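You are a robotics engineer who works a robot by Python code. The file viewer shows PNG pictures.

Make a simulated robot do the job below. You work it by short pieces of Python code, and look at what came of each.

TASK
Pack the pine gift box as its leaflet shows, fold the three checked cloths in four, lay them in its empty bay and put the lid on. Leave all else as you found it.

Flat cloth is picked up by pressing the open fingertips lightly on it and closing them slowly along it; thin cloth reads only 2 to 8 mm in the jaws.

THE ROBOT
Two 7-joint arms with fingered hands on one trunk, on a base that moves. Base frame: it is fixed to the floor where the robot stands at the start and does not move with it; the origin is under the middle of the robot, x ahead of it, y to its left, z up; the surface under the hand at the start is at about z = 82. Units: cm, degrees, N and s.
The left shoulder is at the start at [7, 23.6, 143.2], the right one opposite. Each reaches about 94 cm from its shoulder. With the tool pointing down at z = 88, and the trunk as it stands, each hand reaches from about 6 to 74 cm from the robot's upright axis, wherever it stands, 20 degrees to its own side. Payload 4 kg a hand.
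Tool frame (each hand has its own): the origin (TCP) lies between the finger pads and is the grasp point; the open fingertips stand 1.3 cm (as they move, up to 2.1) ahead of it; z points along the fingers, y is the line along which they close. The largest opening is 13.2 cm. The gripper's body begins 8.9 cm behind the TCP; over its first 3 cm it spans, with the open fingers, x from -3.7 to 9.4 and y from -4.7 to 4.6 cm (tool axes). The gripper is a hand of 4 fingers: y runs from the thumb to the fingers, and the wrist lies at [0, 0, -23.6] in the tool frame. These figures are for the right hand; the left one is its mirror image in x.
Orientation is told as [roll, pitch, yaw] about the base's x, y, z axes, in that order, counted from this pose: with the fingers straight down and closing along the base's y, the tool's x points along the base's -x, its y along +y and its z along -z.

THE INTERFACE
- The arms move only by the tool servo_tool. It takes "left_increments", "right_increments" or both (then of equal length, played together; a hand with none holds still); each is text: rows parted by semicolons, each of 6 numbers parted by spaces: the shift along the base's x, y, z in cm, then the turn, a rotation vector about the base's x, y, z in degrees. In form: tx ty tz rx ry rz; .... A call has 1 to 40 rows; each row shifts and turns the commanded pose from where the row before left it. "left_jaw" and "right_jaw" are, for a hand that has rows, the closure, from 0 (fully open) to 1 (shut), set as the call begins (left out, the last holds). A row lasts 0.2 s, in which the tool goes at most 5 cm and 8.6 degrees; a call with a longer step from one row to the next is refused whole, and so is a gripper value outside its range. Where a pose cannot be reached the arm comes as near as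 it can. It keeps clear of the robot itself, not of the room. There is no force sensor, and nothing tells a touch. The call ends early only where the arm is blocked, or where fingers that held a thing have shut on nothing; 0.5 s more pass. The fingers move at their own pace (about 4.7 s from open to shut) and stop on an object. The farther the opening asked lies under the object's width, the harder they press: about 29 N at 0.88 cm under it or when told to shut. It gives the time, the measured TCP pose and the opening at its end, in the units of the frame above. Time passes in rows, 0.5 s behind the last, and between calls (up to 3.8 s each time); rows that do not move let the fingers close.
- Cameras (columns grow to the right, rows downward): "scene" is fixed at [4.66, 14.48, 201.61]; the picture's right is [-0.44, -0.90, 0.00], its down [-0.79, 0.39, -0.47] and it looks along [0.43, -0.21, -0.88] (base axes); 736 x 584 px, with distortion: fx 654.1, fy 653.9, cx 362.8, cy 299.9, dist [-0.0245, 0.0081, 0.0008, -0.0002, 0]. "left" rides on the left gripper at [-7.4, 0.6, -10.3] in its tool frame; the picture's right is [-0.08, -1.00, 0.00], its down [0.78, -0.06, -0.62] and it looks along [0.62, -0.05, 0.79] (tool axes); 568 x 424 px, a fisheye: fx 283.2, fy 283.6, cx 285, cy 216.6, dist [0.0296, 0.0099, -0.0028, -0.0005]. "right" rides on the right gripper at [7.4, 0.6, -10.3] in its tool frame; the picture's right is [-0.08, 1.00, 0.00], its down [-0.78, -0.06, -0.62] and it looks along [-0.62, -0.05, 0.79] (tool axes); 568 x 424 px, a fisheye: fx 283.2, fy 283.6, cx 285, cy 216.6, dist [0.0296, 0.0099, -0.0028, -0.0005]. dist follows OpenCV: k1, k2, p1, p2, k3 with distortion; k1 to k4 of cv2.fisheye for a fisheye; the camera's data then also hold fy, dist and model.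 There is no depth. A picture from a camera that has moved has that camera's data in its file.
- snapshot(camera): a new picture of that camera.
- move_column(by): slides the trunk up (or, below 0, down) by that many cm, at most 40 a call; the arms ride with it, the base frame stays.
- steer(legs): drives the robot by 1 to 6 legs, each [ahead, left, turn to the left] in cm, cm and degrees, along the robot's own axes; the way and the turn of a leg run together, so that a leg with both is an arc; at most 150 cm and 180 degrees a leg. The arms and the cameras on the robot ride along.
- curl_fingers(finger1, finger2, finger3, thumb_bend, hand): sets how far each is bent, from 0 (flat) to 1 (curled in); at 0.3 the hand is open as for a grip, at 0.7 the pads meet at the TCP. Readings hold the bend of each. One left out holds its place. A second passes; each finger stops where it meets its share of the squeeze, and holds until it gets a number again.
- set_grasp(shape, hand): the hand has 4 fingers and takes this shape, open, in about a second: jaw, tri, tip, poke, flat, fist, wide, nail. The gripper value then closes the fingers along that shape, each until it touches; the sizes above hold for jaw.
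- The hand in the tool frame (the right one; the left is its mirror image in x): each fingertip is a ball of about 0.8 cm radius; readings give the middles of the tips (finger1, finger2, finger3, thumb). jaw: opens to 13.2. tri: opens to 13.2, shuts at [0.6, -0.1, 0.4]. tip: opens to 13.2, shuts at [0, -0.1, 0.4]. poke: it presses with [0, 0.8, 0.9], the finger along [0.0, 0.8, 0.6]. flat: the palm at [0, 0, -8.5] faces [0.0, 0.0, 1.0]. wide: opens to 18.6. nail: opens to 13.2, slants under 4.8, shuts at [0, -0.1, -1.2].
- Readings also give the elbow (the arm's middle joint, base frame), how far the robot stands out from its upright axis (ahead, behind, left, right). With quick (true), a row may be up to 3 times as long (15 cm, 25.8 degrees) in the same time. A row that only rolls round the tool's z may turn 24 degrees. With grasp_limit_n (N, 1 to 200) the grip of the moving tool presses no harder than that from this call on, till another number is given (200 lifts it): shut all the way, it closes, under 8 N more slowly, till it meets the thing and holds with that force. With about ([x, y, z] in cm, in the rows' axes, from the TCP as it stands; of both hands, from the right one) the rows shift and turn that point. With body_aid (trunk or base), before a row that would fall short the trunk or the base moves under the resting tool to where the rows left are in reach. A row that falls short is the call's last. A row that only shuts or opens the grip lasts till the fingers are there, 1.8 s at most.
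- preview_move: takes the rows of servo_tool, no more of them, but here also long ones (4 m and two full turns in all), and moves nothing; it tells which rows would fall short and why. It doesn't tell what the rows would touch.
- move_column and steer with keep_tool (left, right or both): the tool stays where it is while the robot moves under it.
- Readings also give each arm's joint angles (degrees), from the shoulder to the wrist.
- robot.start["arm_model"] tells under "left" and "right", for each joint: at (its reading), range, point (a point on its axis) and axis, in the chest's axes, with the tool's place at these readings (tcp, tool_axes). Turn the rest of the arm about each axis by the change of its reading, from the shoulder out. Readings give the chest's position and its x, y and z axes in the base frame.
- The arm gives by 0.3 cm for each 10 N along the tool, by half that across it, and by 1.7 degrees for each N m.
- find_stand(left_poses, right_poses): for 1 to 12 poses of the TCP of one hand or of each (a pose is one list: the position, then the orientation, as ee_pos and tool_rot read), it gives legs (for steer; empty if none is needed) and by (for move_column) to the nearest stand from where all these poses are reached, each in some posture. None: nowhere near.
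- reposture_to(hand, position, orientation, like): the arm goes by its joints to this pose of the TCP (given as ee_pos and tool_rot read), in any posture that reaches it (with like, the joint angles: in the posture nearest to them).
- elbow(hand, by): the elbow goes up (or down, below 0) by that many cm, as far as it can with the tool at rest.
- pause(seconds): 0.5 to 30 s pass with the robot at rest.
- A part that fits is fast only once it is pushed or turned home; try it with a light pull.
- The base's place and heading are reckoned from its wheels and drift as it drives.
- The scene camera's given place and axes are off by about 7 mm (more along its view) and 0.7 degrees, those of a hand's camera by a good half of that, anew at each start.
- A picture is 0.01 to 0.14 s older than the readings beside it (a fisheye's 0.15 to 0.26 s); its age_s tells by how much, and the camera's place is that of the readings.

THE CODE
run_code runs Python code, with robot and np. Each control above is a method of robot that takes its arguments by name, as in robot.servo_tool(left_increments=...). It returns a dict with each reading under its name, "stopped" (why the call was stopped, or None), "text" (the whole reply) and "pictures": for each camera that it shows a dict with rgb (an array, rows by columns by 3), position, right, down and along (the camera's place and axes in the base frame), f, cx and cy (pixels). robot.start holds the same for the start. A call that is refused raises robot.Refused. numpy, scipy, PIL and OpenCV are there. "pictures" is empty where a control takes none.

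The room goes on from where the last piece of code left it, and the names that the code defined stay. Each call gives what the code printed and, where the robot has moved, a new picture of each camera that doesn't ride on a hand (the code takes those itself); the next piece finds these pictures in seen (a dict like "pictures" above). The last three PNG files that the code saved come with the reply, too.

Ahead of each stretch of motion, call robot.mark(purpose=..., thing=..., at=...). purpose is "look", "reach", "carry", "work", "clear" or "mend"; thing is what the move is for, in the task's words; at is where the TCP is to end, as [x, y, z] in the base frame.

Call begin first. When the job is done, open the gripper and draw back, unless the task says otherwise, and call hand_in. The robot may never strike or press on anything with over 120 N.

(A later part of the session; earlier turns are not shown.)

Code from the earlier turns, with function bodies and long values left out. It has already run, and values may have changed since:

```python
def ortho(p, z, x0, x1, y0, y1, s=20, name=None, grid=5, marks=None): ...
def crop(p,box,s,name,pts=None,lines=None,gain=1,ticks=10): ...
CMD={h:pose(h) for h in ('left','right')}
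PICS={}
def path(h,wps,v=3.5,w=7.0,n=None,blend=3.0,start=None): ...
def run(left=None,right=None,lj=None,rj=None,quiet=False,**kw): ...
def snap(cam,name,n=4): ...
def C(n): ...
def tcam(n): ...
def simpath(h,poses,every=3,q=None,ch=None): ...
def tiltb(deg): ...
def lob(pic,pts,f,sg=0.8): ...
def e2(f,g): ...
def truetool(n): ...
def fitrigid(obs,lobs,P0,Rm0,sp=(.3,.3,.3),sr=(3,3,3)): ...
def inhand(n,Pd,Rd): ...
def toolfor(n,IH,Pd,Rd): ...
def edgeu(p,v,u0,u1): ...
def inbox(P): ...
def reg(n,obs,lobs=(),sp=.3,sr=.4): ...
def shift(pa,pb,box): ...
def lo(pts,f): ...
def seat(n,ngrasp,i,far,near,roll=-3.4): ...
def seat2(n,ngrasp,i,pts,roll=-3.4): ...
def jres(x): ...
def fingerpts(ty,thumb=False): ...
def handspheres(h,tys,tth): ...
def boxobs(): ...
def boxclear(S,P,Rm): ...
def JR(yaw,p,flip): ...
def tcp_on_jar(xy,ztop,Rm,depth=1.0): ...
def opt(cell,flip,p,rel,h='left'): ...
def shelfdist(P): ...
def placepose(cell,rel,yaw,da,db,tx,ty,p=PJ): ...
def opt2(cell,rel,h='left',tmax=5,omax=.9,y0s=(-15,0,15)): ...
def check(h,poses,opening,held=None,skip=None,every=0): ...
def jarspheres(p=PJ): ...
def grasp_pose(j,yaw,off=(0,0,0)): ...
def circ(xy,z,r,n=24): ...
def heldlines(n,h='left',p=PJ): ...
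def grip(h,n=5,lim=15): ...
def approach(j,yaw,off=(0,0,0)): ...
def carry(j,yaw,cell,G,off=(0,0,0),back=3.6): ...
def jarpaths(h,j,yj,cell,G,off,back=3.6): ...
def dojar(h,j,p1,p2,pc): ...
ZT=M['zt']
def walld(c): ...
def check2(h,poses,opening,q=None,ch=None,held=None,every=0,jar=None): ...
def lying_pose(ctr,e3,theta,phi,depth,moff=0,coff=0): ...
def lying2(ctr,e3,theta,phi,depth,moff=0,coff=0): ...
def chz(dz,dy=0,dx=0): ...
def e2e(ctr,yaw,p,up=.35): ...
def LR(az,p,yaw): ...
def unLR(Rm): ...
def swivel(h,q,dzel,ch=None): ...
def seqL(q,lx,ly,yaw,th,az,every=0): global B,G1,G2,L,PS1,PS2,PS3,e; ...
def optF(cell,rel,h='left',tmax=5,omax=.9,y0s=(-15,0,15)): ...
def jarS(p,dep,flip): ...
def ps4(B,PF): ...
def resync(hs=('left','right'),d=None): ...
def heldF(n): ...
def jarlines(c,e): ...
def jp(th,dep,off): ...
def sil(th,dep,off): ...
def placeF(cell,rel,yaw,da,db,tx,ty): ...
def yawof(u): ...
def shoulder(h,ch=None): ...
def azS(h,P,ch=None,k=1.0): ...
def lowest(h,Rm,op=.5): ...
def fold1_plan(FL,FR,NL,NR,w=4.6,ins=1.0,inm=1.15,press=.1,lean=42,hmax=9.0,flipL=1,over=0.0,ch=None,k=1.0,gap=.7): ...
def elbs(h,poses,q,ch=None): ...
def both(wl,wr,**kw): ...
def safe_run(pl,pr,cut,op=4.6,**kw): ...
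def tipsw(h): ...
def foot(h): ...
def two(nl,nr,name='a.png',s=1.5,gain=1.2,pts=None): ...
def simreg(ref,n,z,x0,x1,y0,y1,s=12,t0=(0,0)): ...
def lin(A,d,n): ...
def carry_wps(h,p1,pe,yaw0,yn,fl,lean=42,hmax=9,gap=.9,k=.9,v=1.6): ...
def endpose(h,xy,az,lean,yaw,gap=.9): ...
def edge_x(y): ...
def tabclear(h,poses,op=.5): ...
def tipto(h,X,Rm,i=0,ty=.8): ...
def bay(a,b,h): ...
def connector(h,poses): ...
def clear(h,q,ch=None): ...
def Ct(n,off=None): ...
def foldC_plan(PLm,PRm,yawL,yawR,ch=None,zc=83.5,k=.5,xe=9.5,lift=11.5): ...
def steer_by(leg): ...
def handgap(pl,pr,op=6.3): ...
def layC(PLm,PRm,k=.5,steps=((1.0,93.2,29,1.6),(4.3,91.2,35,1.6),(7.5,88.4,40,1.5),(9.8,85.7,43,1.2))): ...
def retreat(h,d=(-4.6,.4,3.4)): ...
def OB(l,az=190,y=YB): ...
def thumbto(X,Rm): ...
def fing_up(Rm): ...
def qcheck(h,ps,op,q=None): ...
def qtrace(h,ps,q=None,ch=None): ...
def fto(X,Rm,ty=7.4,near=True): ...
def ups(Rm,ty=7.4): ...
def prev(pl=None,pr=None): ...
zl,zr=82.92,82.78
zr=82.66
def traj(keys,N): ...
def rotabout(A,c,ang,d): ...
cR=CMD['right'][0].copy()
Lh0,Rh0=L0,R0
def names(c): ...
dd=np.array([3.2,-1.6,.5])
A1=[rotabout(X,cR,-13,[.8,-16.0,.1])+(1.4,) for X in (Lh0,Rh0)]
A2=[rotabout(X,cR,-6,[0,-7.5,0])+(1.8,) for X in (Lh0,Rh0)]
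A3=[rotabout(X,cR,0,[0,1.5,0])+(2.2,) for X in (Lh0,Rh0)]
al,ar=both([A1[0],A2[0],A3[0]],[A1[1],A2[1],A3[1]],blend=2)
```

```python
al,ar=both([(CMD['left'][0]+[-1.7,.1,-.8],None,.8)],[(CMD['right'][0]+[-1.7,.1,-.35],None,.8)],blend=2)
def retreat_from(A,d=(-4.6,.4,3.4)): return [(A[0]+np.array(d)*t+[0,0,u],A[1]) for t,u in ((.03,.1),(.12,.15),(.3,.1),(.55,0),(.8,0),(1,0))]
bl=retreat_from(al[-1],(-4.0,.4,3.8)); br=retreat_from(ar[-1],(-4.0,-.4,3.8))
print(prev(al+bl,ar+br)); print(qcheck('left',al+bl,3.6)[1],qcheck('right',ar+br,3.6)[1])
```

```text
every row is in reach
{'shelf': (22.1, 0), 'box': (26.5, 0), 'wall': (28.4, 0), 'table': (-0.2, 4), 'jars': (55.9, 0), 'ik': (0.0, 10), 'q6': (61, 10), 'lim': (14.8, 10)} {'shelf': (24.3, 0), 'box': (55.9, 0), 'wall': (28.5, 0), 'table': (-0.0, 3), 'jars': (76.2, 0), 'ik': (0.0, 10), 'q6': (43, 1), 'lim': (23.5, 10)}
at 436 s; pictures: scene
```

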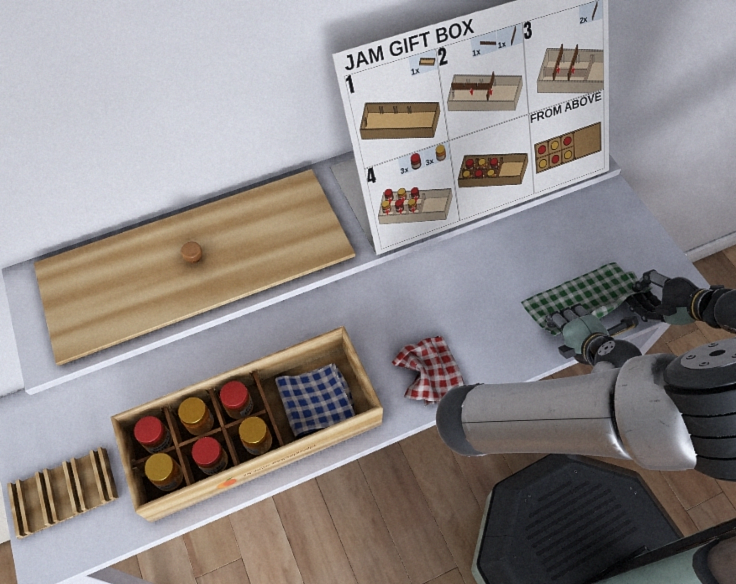

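```python
al,ar=both([(CMD['left'][0]+[-1.7,.1,-.55],None,.8)],[(CMD['right'][0]+[-1.7,.1,-.3],None,.8)],blend=2)
robot.mark(purpose='work',thing='green checked cloth',at=al[-1][0].tolist())
run(left=al,right=ar,quiet=True)
bl=retreat_from(al[-1],(-4.0,.4,3.8)); br=retreat_from(ar[-1],(-4.0,-.4,3.8))
robot.mark(purpose='clear',thing='green checked cloth',at=bl[-1][0].tolist())
run(left=bl,right=br,lj=.72,rj=.72)
snap('left','l69'); snap('right','r69',8); snap('scene','s69'); two('l69','r69')
ortho(C('s69'),ZT+.3,28,58,-74,-38,28,'b.png',grid=2)
```

```text
left [ 33.9  -45.48  88.94] [41.7, -10.4, -97.7] open 3.67 err [-0.04  0.19 -0.21] 0.6 q [32.0, 26.3, -120.8, 109.6, 68.6, -60.8, 49.3] elb [22.78, -10.3, 116.71]
right [ 32.73 -64.29  89.31] [-42.5, -5.4, 88.2] open 3.74 err [-0.04  0.38  0.11] 0.3 q [-11.5, 45.4, -71.3, 119.7, 56.9, -41.7, -149.5] elb [3.11, -93.1, 118.81]
t 439.5 base [0.23, -46.86, 0.5] chest [0.38, -47.01, 144.96] stopped None
at 439 s; pictures: scene, a.png, b.png
```

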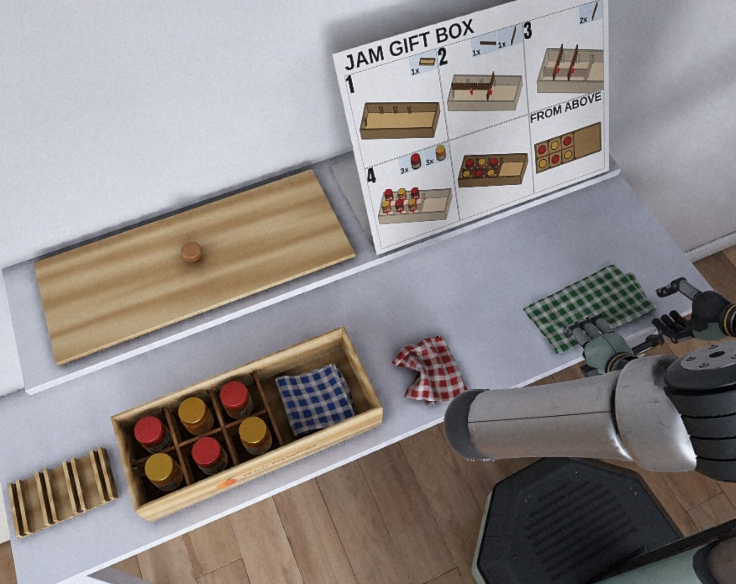

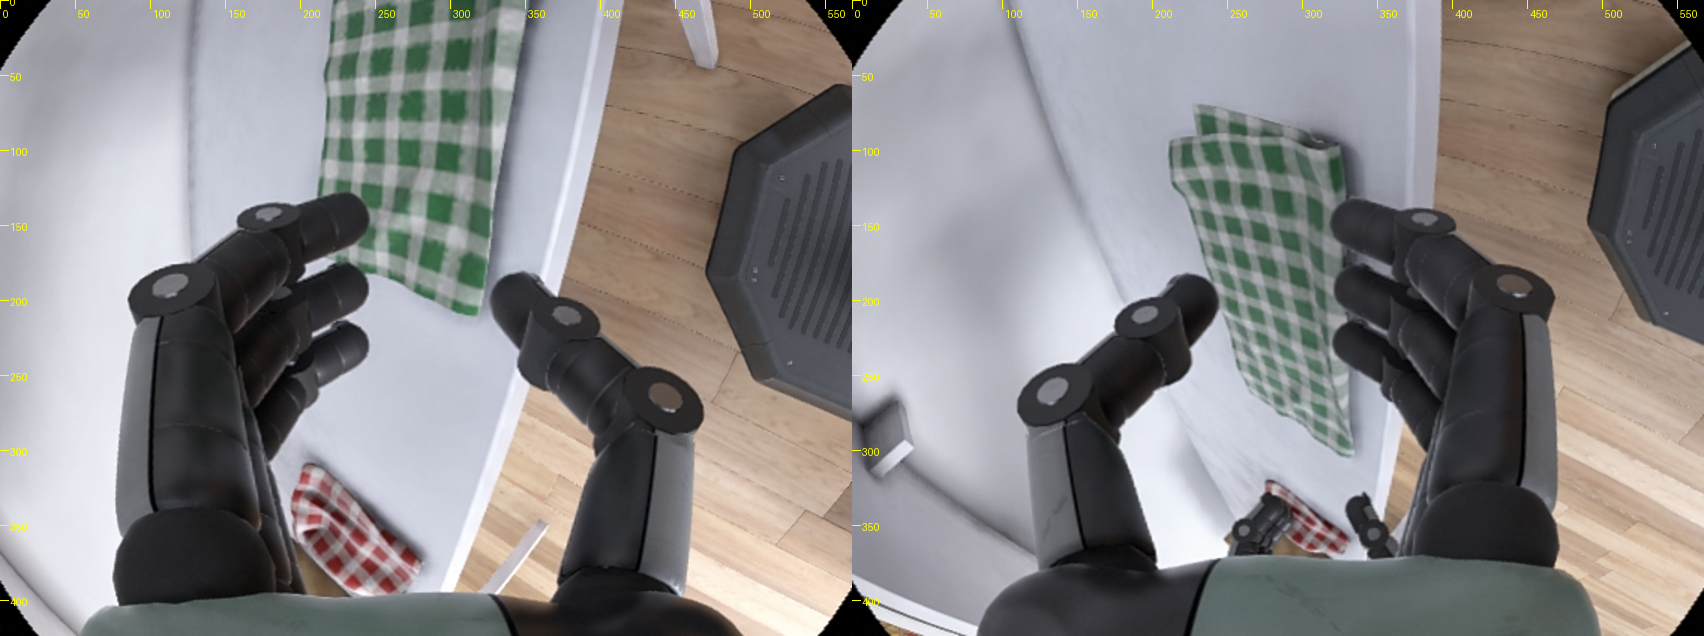

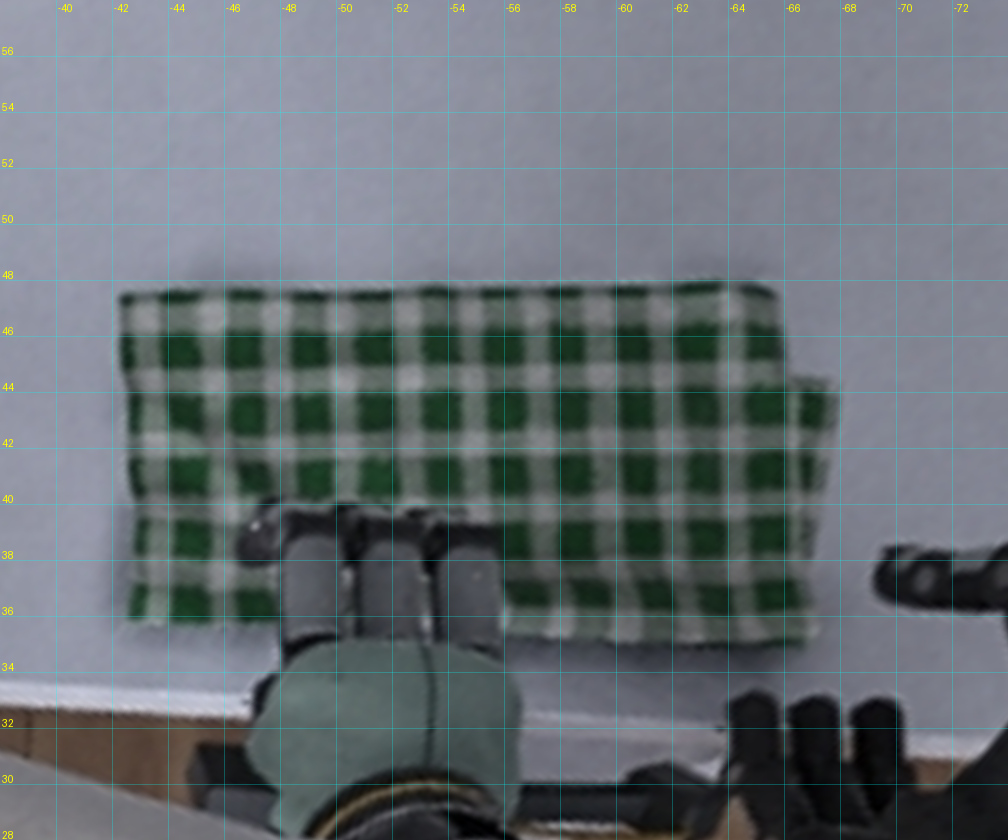

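```python
RLg=LR(192,17,-168); RRg=LR(168,16,-18); print(ups(RLg),ups(RRg))
hl=fto([46.8,-64.3,85.3],RLg); hr=fto([43.3,-67.9,85.3],RRg)
wl=[([37,-48,91],LR(178,32,-120),3),([45,-55,89],LR(188,19,-162),3),hl+(1.5,)]
wr=[([35,-68,92],LR(180,30,55),3),([41.5,-74.5,89.5],LR(170,18,-8),3),hr+(1.5,)]
pl,pr=both(wl,wr,blend=2,w=8); print(len(pl),prev(pl,pr))
check2('left',pl,13.2,every=4); check2('right',pr,13.2,every=4); print(handgap(pl,pr,13.2))
print(handgap([fto([47.1,-64.6,zl],RLg)],[fto([46,-67.1,zr],RRg)],13.2))
```

```text
[0.  0.7 1.3 0.8] [1.3 0.6 0.  0.3]
17 every row is in reach
0 [ 34.07 -45.77  89.23] [  33.   26. -121.  110.   69.  -62.   48.] elb {'shelf': 23.7, 'box': 28.5, 'wall': 30.2, 'table': 0.7, 'lim': 15.2, 'jars': 57.2}
4 [ 36.31 -47.47  90.58] [  36.   22. -112.  110.   52.  -81.   34.] hb1.52.3 {'shelf': 19.2, 'box': 29.0, 'wall': 27.3, 'table': 3.0, 'lim': 31.5, 'jars': 59.4}
8 [ 40.46 -51.02  90.14] [ 20.  16. -80. 102.  27. -84.   6.] block {'shelf': 14.4, 'box': 30.9, 'wall': 23.2, 'table': 4.3, 'lim': 31.2, 'jars': 59.9}
12 [ 45.06 -55.    88.72] [ 18.   2. -63.  86.   8. -86. -16.] j6 {'shelf': 8.6, 'box': 34.4, 'wall': 19.9, 'table': 4.6, 'lim': 25.1, 'jars': 61.6}
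16 [ 47.27 -56.63  86.45] [ 20.  -4. -60.  74.   3. -82. -22.] j6 {'shelf': 7.2, 'box': 36.1, 'wall': 18.2, 'table': 2.3, 'lim': 19.3, 'jars': 63.0}
{'shelf': (7.2, 15), 'box': (28.5, 0), 'wall': (18.2, 16), 'table': (0.7, 0), 'jars': (57.2, 0), 'ik': (0.0, 16), 'q6': (86, 12), 'lim': (15.2, 0)}
0 [ 32.9  -64.86  89.36] [ -11.   46.  -71.  120.   56.  -43. -147.] hb-1.5-2.3 {'shelf': 26.0, 'box': 57.0, 'wall': 30.2, 'table': 0.8, 'lim': 24.1, 'jars': 77.6}
4 [ 34.89 -67.79  91.69] [ -14.   50.  -53.  127.   31.  -62. -108.] block {'shelf': 21.7, 'box': 56.6, 'wall': 28.1, 'table': 4.3, 'lim': 16.6, 'jars': 77.1}
8 [ 37.99 -70.99  90.85] [-26.  28. -17. 124.  -2. -70. -82.] block {'shelf': 19.6, 'box': 57.5, 'wall': 27.2, 'table': 4.8, 'lim': 20.3, 'jars': 77.7}
12 [ 41.17 -74.16  89.52] [-21.   5.   2. 117.  -7. -77. -78.] j6 {'shelf': 20.0, 'box': 60.6, 'wall': 24.9, 'table': 5.0, 'lim': 27.5, 'jars': 80.7}
16 [ 43.01 -75.61  86.2 ] [-16.   2.   5. 108.  -2. -76. -73.] j6 {'shelf': 20.0, 'box': 61.7, 'wall': 21.4, 'table': 2.3, 'lim': 24.8, 'jars': 81.8}
{'shelf': (19.5, 9), 'box': (56.6, 3), 'wall': (21.4, 16), 'table': (0.8, 0), 'jars': (77.0, 5), 'ik': (0.0, 16), 'q6': (78, 13), 'lim': (16.6, 4)}
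(np.float64(2.9), 12)
(np.float64(1.1), 0)
at 439 s; pictures: scene
```

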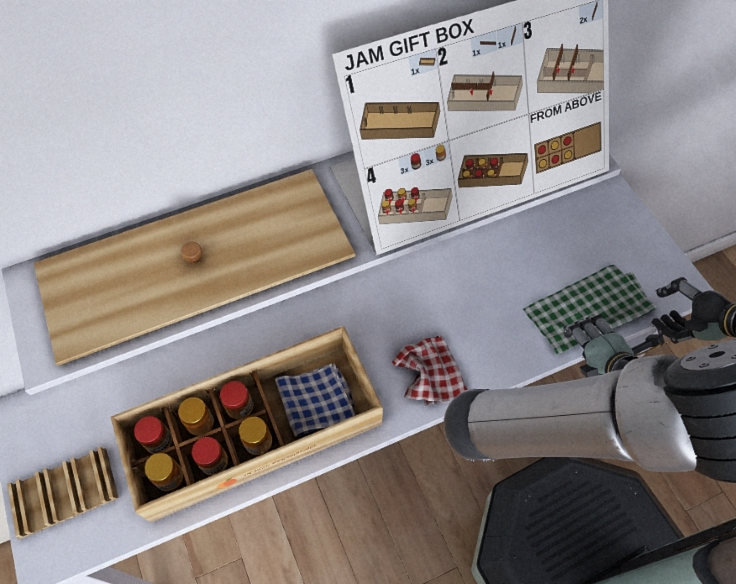

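```python
RLg=LR(200,17,-168); RRg=LR(160,16,-18); print(ups(RLg),ups(RRg))
hl=fto([46.8,-64.3,85.3],RLg); hr=fto([43.3,-68.0,85.3],RRg)
wl=[([37,-47.5,91],LR(180,32,-120),3),([45,-54,89],LR(195,19,-162),3),hl+(1.5,)]
wr=[([35,-68.5,92],LR(180,30,55),3),([41.5,-75.3,89.5],LR(165,18,-8),3),hr+(1.5,)]
pl,pr=both(wl,wr,blend=2,w=8); print(len(pl),prev(pl,pr),handgap(pl,pr,13.2),qtrace('left',pl)[1],handgap([fto([47.1,-64.6,zl],RLg)],[fto([46,-67.1,zr],RRg)],13.2))
robot.mark(purpose='mend',thing='green checked cloth',at=hl[0].tolist())
run(left=pl,right=pr,lj=0,rj=0)
tl=tipsw('left'); tr=tipsw('right'); print(tl[0],tr[0])
snap('left','l70'); snap('right','r70'); two('l70','r70')
ortho(C('l70'),ZT+.3,35,51,-72,-56,50,'b.png',grid=1,marks=[tl[0][:2]])
ortho(C('r70'),ZT+.3,35,51,-72,-56,50,'c.png',grid=1,marks=[tr[0][:2]])
```

```text
[0.  0.7 1.3 1.4] [1.3 0.6 0.  0.9]
17 every row is in reach (np.float64(3.0), 16) {'q2min': -5, 'lim': 15, 'shelf': 7.2, 'ik': np.float64(0.0), 'end': [21, -5, -61, 73, 6, -84, -24]} (np.float64(1.1), 0)
left [ 47.16 -56.5   86.56] [-2.5, 16.8, -168.1] open 13.2 err [-0.08  0.18 -0.19] 0.3 q [21.2, -4.6, -61.5, 73.3, 5.2, -84.8, -22.4] elb [21.01, -28.9, 113.5]
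right [ 42.97 -75.29  86.56] [-0.3, -15.8, -18.0] open 13.2 err [-0.01  0.38  0.07] 0.3 q [-15.8, 9.0, 0.5, 108.6, -13.1, -77.6, -55.5] elb [1.0, -75.97, 111.09]
t 443.2 base [0.23, -46.85, 0.5] chest [0.51, -47.07, 144.97] stopped None
[ 46.68 -64.13  85.09] [ 43.22 -67.59  85.43]
at 443 s; pictures: scene, a.png, b.png, c.png
```

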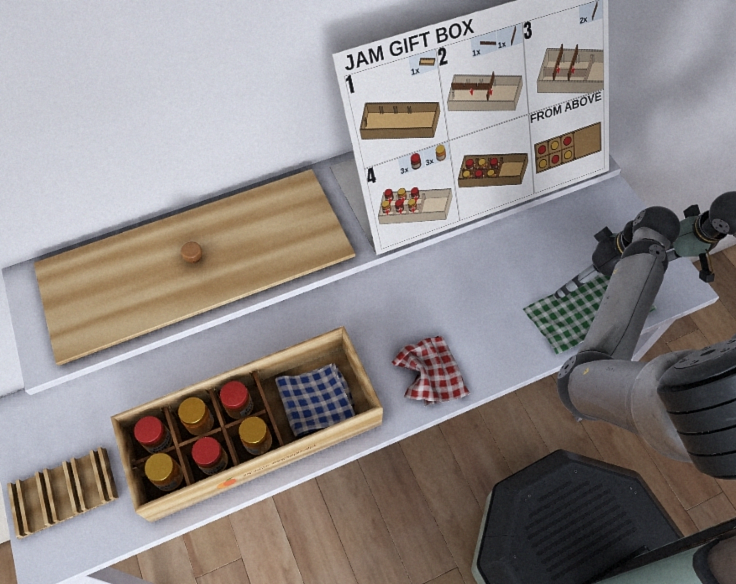

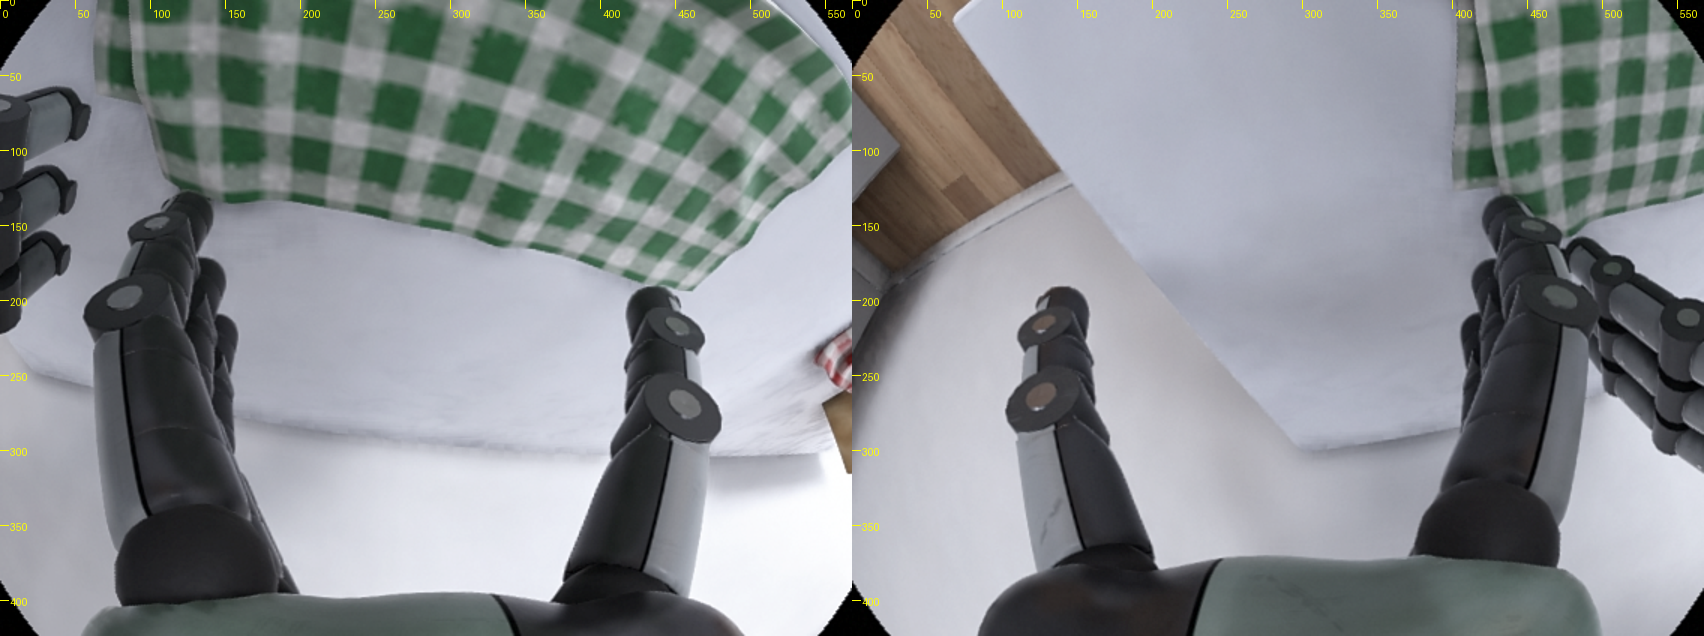

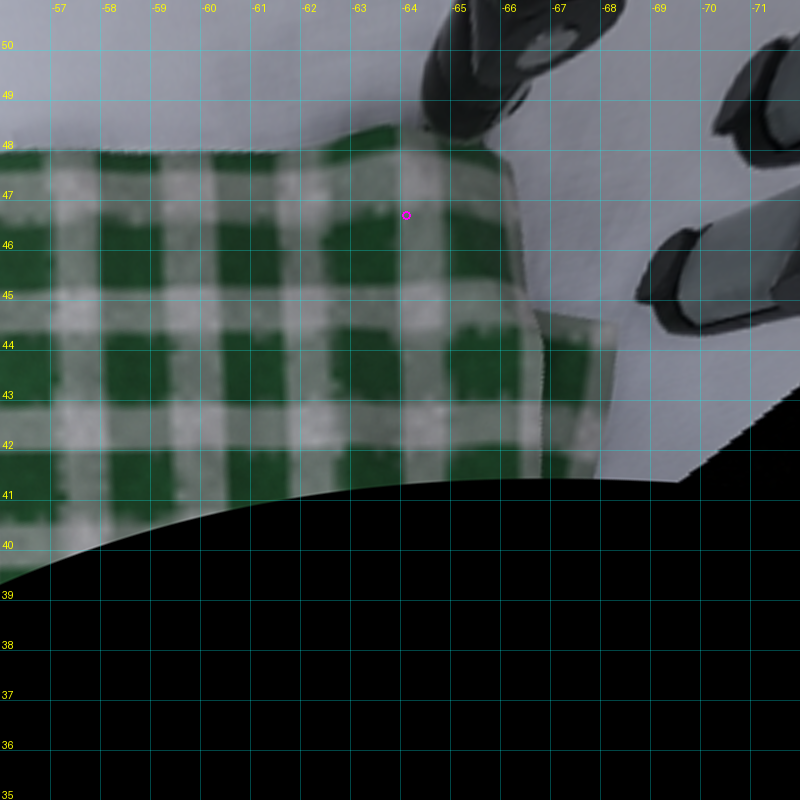

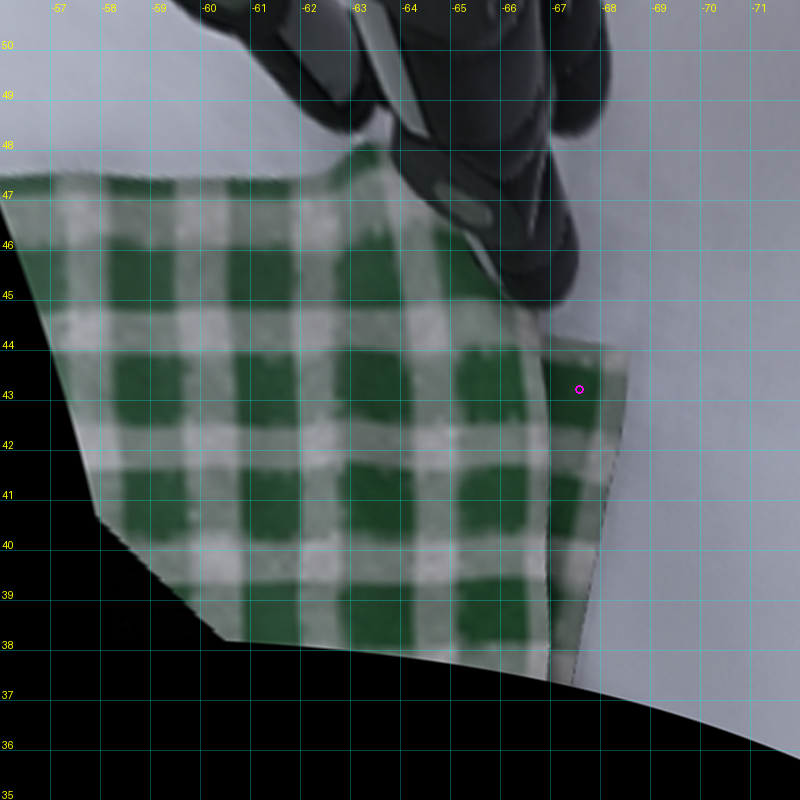

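```python
PLp=np.array([47.45,-65.15,82.95]); PRp=np.array([43.38,-68.22,82.72])
pl,pr=both([fto(PLp+[0,0,.9],RLg)+(1.1,),fto(PLp,RLg)+(.6,)],[fto(PRp+[0,0,.9],RRg)+(1.1,),fto(PRp,RRg)+(.6,)],blend=1.5)
run(left=pl,right=pr)
dr=[fto(x,RRg) for x in traj([(0,PRp),(1,[46.2,-67.95,82.72])],6)]
print(handgap([pl[-1]]*6,dr,13.2))
run(right=dr)
snap('left','l71'); snap('right','r71'); two('l71','r71')
ortho(C('l71'),ZT+.3,35,51,-72,-56,50,'b.png',grid=1,marks=[tipsw('left')[0][:2]])
ortho(C('r71'),ZT+.3,35,51,-72,-56,50,'c.png',grid=1,marks=[tipsw('right')[0][:2]])
```

```text
left [ 47.8  -57.4   84.34] [-2.1, 16.8, -167.9] open 13.2 err [-0.09  0.13 -0.06] 0.5 q [22.7, -6.7, -61.4, 66.2, 0.3, -79.9, -17.3] elb [21.7, -30.11, 114.09]
right [ 42.97 -75.57  84.07] [-0.1, -15.8, -18.0] open 13.2 err [-0.09  0.32  0.16] 0.5 q [-15.4, 10.4, -0.8, 104.2, -12.1, -73.3, -54.8] elb [1.29, -76.7, 111.31]
t 444.9 base [0.23, -46.85, 0.5] chest [0.43, -47.07, 145.06] stopped None
(np.float64(1.4), 5)
left [ 47.8  -57.41  84.3 ] [-2.0, 16.7, -167.9] open 13.18 err [-0.09  0.12 -0.1 ] 0.6 q [22.6, -6.7, -61.3, 66.2, 0.2, -79.9, -17.4] elb [21.7, -30.11, 114.09]
right [ 45.8  -75.21  84.07] [-0.1, -15.7, -18.0] open 13.2 err [-0.08  0.41  0.16] 0.5 q [-10.7, 10.0, -1.5, 100.3, -12.4, -74.1, -54.9] elb [4.01, -76.42, 110.89]
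t 446.6 base [0.23, -46.86, 0.5] chest [0.46, -47.08, 145.05] stopped None
at 447 s; pictures: scene, a.png, b.png, c.png
```

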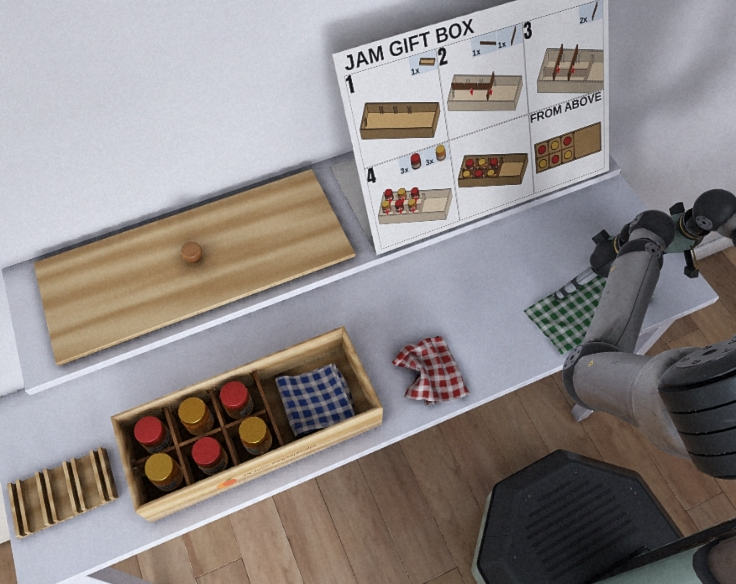

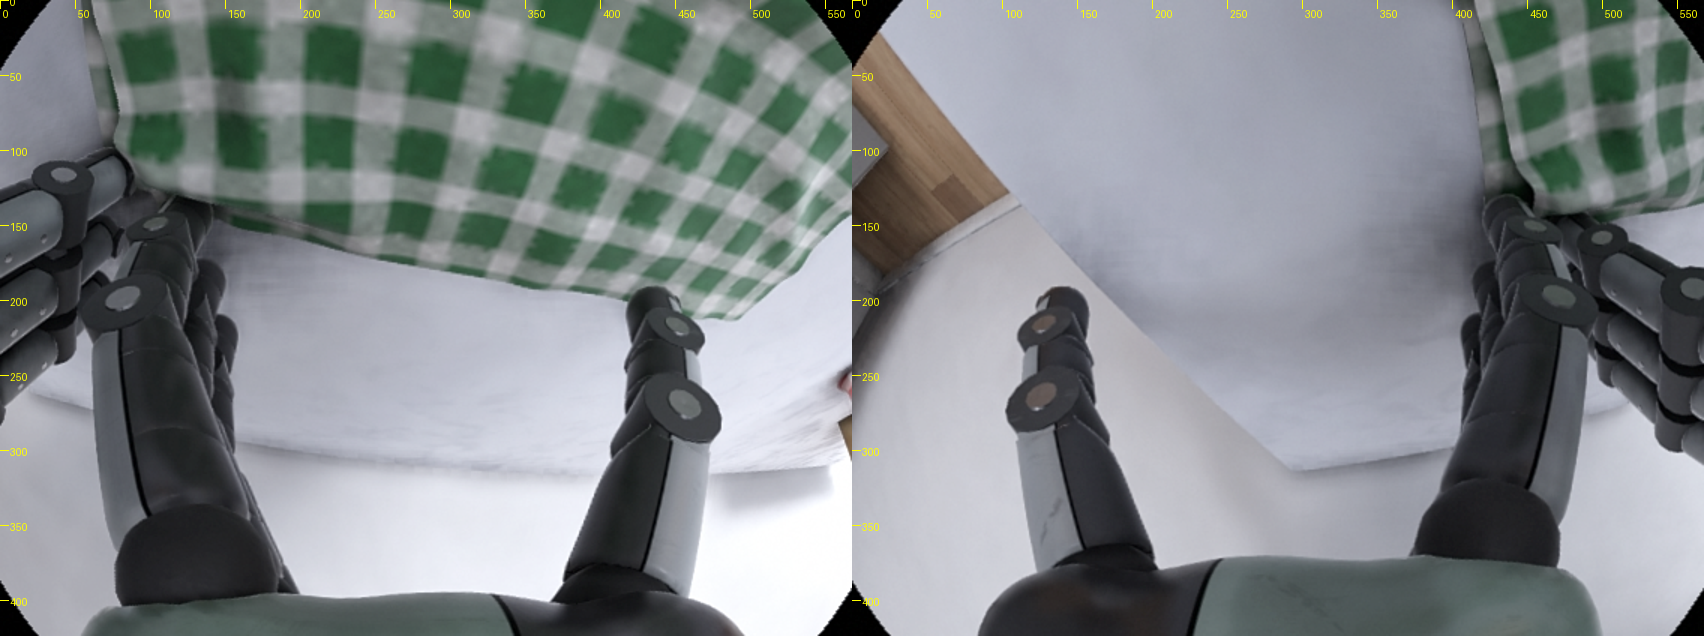

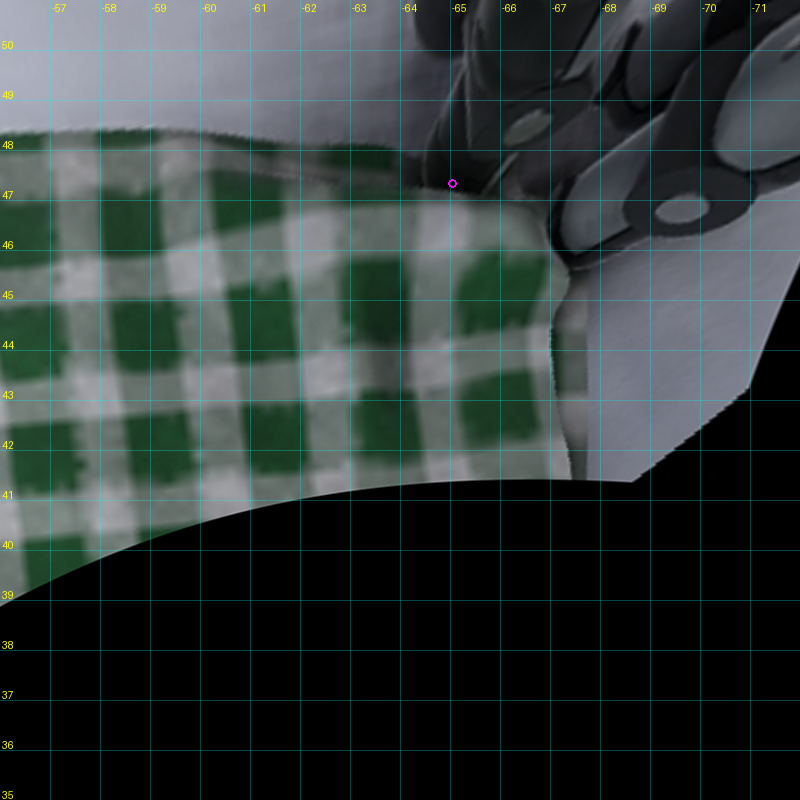

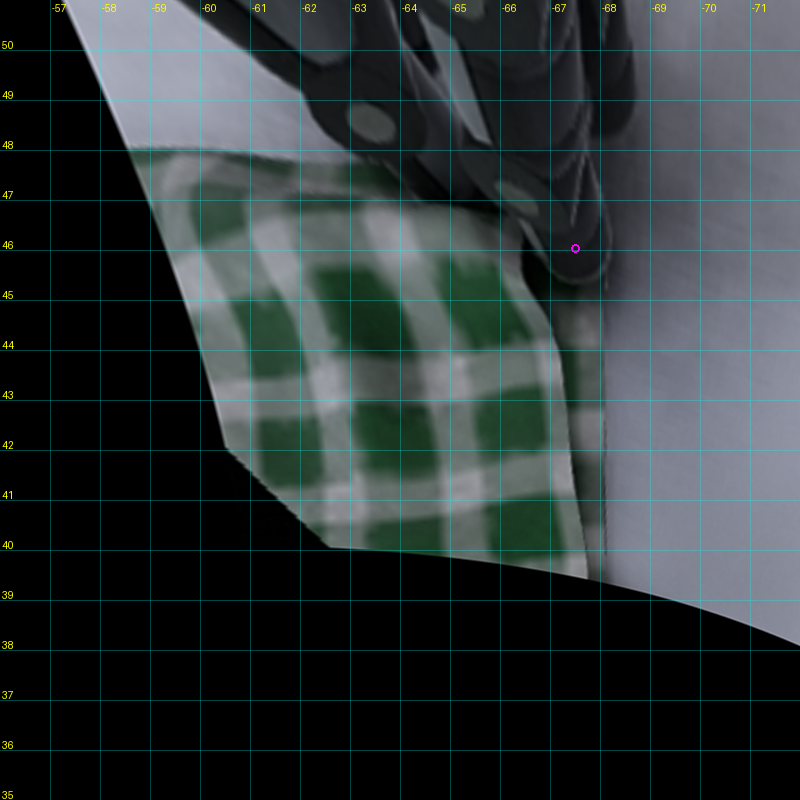

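```python
s0=np.array([40.8,-64.9,83.17]); s1=np.array([37.7,-65.1,83.17])
wl=[fto([47.4,-64.7,85.6],RLg)+(1.5,),fto([41.3,-64.7,85.3],RLg)+(2.2,),fto(s0+[0,0,.6],RLg)+(1.0,),fto(s0,RLg)+(.6,)]
pl=path('left',wl,blend=1.5)
pr=path('right',[fto([46.2,-67.95,82.5],RRg)+(.2,)],blend=1)
print(handgap(pl,[pr[-1]]*len(pl),13.2),prev(pl,pr))
run(left=pl,right=pr)
snap('left','l72'); snap('right','r72')
run(left=[fto(x,RLg) for x in traj([(0,s0),(1,s1)],6)])
snap('left','l73'); snap('right','r73'); snap('scene','s73'); two('l72','r72'); two('l73','r73','b.png')
ortho(C('l73'),ZT+.3,31,51,-72,-42,40,'c.png',grid=1,marks=[tipsw('left')[0][:2]])
```

```text
Traceback (most recent call last):
  File "code217", line 5, in <module>
    print(handgap(pl,[pr[-1]]*len(pl),13.2),prev(pl,pr))
                                            ~~~~^^^^^^^
  File "code188", line 5, in prev
    t=robot.preview_move(**a)['text']; return '\n'.join(l for l in t.split('\n') if 'fingertips' not in l)
      ~~~~~~~~~~~~~~~~~~^^^^^
Refused: give rows for one hand, or as many for the one as for the other
at 447 s; pictures: none, as the robot has not moved
```

```python
pr=pr+[pr[-1]]*(len(pl)-len(pr))
g=handgap(pl,pr,13.2); print(g,prev(pl,pr)); assert g[0]>.5
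run(left=pl,right=pr)
snap('left','l72'); snap('right','r72')
run(left=[fto(x,RLg) for x in traj([(0,s0),(1,s1)],6)])
snap('left','l73'); snap('right','r73'); snap('scene','s73'); two('l72','r72'); two('l73','r73','b.png')
ortho(C('l73'),ZT+.3,31,51,-72,-42,40,'c.png',grid=1,marks=[tipsw('left')[0][:2]])
```

```text
(np.float64(1.6), 0) every row is in reach
left [ 41.16 -57.16  84.46] [-2.4, 16.8, -168.1] open 13.18 err [-0.08  0.12 -0.16] 0.3 q [18.7, -1.8, -69.1, 77.1, 2.9, -85.0, -12.5] elb [19.3, -27.3, 112.6]
right [ 45.83 -75.21  83.98] [0.3, -15.7, -18.1] open 13.18 err [-0.05  0.41  0.29] 0.9 q [-10.7, 9.6, -0.9, 100.0, -12.9, -73.7, -55.0] elb [4.0, -76.21, 110.81]
t 448.7 base [0.23, -46.85, 0.5] chest [0.42, -47.06, 145.05] stopped None
left [ 38.1  -57.27  84.43] [-2.4, 16.8, -168.1] open 13.18 err [-0.04  0.21 -0.19] 0.3 q [17.6, -0.2, -73.2, 80.7, 4.4, -86.7, -10.0] elb [18.52, -26.41, 112.31]
right [ 45.83 -75.22  84.  ] [0.3, -15.7, -18.1] open 13.2 err [-0.05  0.4   0.31] 0.9 q [-10.7, 9.5, -0.7, 100.0, -13.0, -73.8, -55.1] elb [3.99, -76.1, 110.79]
t 450.4 base [0.23, -46.86, 0.5] chest [0.41, -47.06, 145.05] stopped None
at 450 s; pictures: scene, a.png, b.png, c.png
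```

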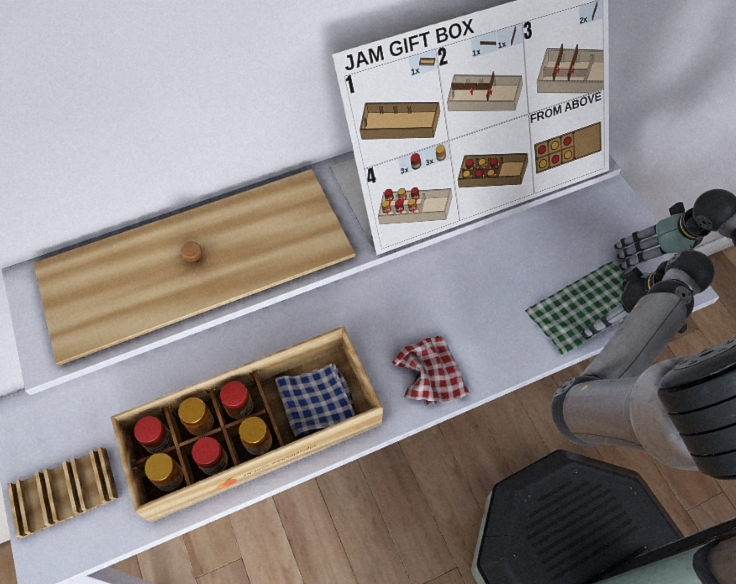

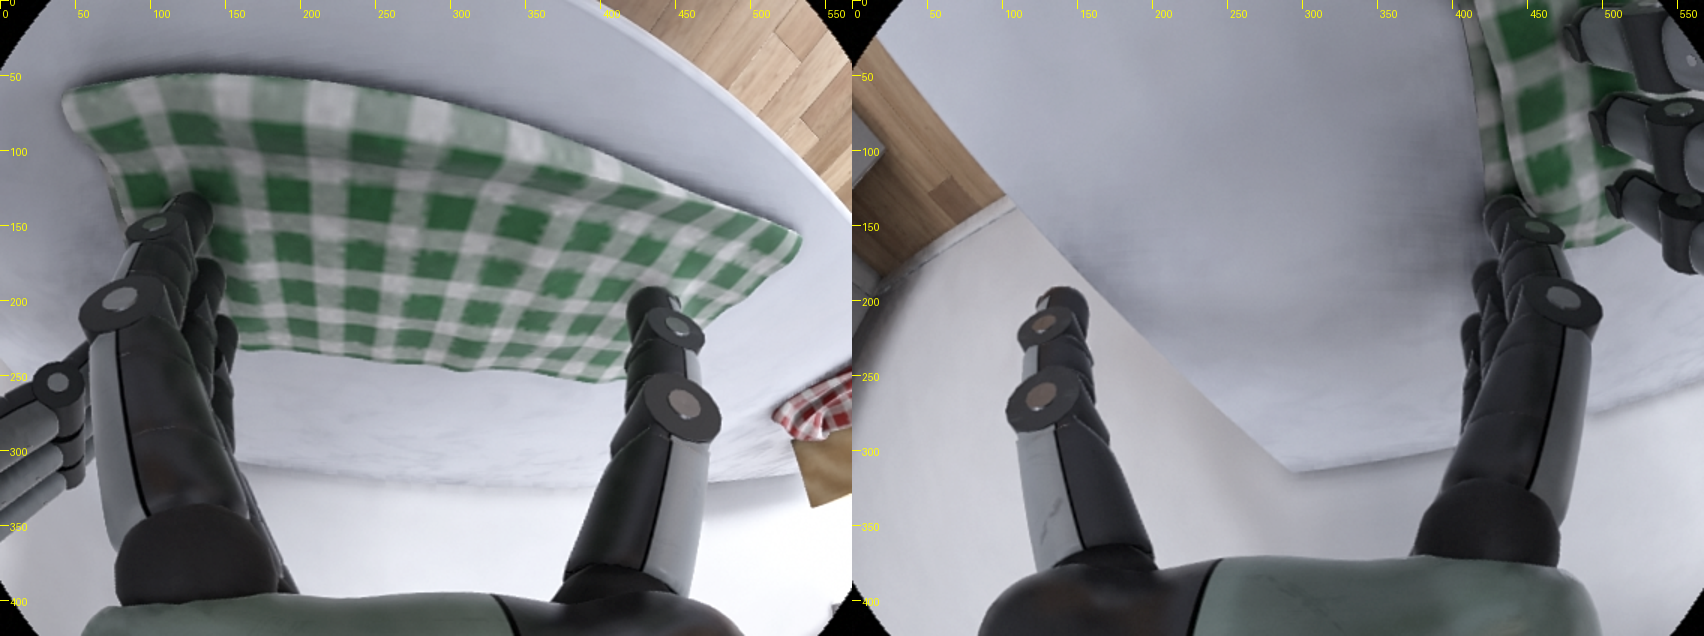

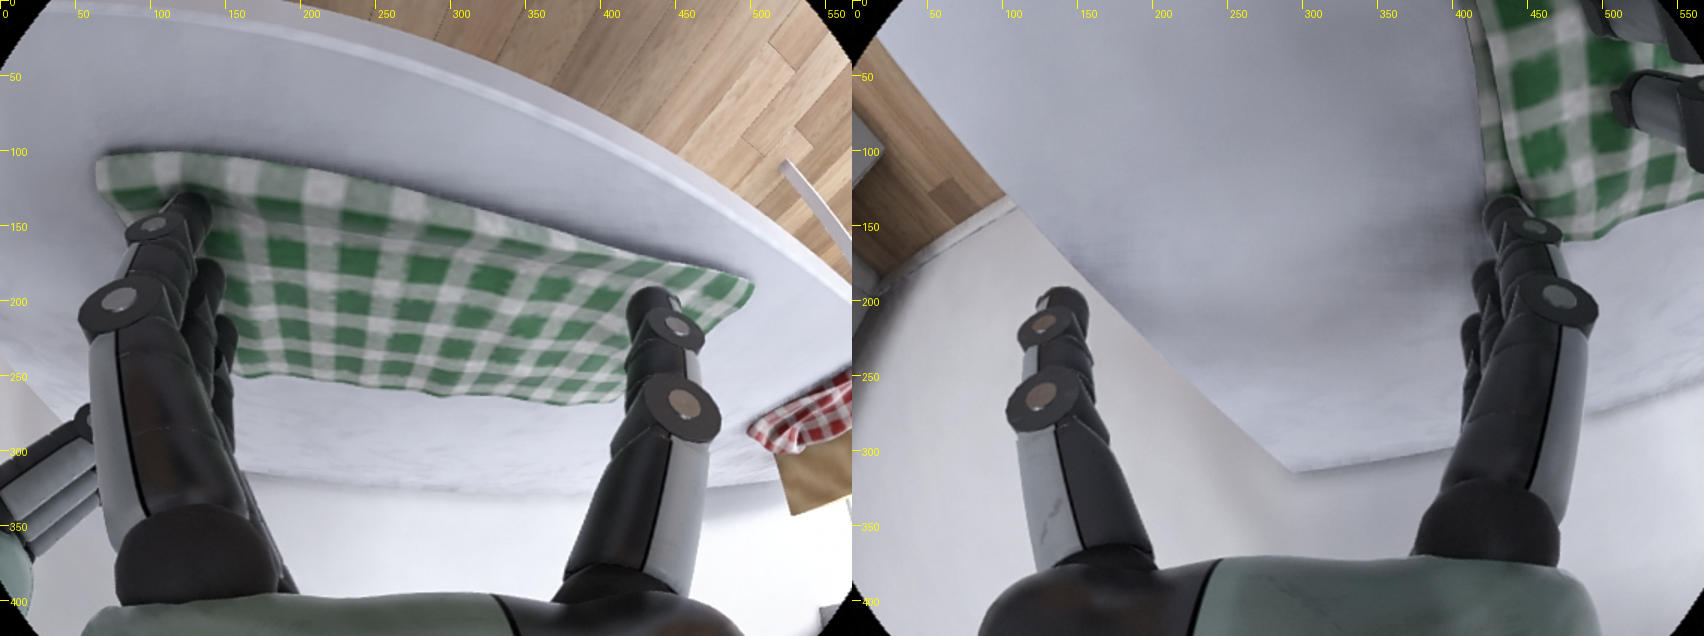

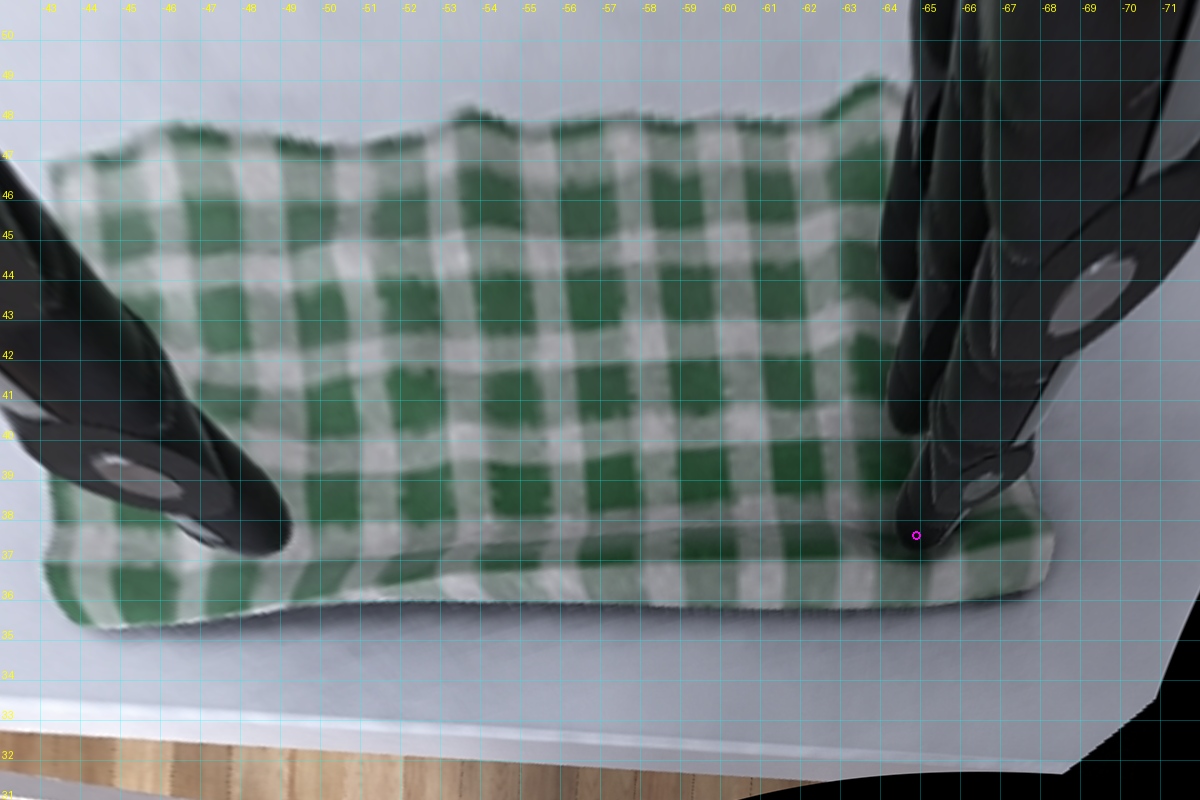

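```python
VG=LR(180,0,-178.5)
wl=[fto([37.9,-64.9,85.3],RLg)+(1.4,),([41.3,-56,87.3],LR(195,7,-174),2),([42.0,-55.5,85.9],VG,1.2)]
wr=[fto([46.0,-68.6,85.6],RRg)+(1.4,),([42,-80,92],LR(175,20,-10),2.5),([40,-80,95],LR(180,22,-5),2.5)]
pl,pr=both(wl,wr,blend=2); print(len(pl),prev(pl,pr),handgap(pl,pr,13.2),qtrace('left',pl)[1],qtrace('right',pr)[1])
robot.mark(purpose='reach',thing='green checked cloth',at=pl[-1][0].tolist())
run(left=pl[:2],right=pr[:2],quiet=True)
run(left=pl[2:],right=pr[2:],lj=.545)
tl=tipsw('left'); print(tl)
snap('left','l74'); snap('right','r74'); snap('scene','s74'); two('l74','r74')
ortho(C('l74'),ZT+.4,32,52,-72,-40,40,'b.png',grid=1,marks=[t[:2] for t in tl])
ortho(C('r74'),ZT+.4,32,52,-72,-40,40,'c.png',grid=1)
```

```text
9 every row is in reach (np.float64(3.5), 0) {'q2min': -9, 'lim': 14, 'shelf': 5.3, 'ik': np.float64(0.0), 'end': [11, -9, -39, 77, -12, -91, -37]} {'q2min': -23, 'lim': 0, 'shelf': 18.5, 'ik': np.float64(0.2), 'end': [1, -23, 55, 120, -84, -86, -59]}
left [ 41.41 -55.83  85.88] [0.1, -0.3, -178.5] open 5.9 err [-0.59 -0.33 -0.02] 0.3 q [61.7, -5.5, -105.1, 66.4, -67.2, -20.5, 72.7] elb [36.9, -29.59, 128.01]
right [ 39.92 -79.67  95.14] [2.2, -22.0, -5.5] open 13.2 err [-0.08  0.33  0.14] 0.2 q [-16.1, 46.5, -2.4, 123.0, -66.1, -53.6, 11.2] elb [3.71, -95.6, 121.11]
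t 457.3 base [0.23, -46.86, 0.5] chest [-0.0, -47.48, 144.96] stopped None
[[ 39.18 -59.65  85.37]
 [ 41.5  -59.48  85.35]
 [ 43.83 -59.56  85.4 ]
 [ 41.31 -51.91  85.44]]
at 457 s; pictures: scene, a.png, b.png, c.png
```

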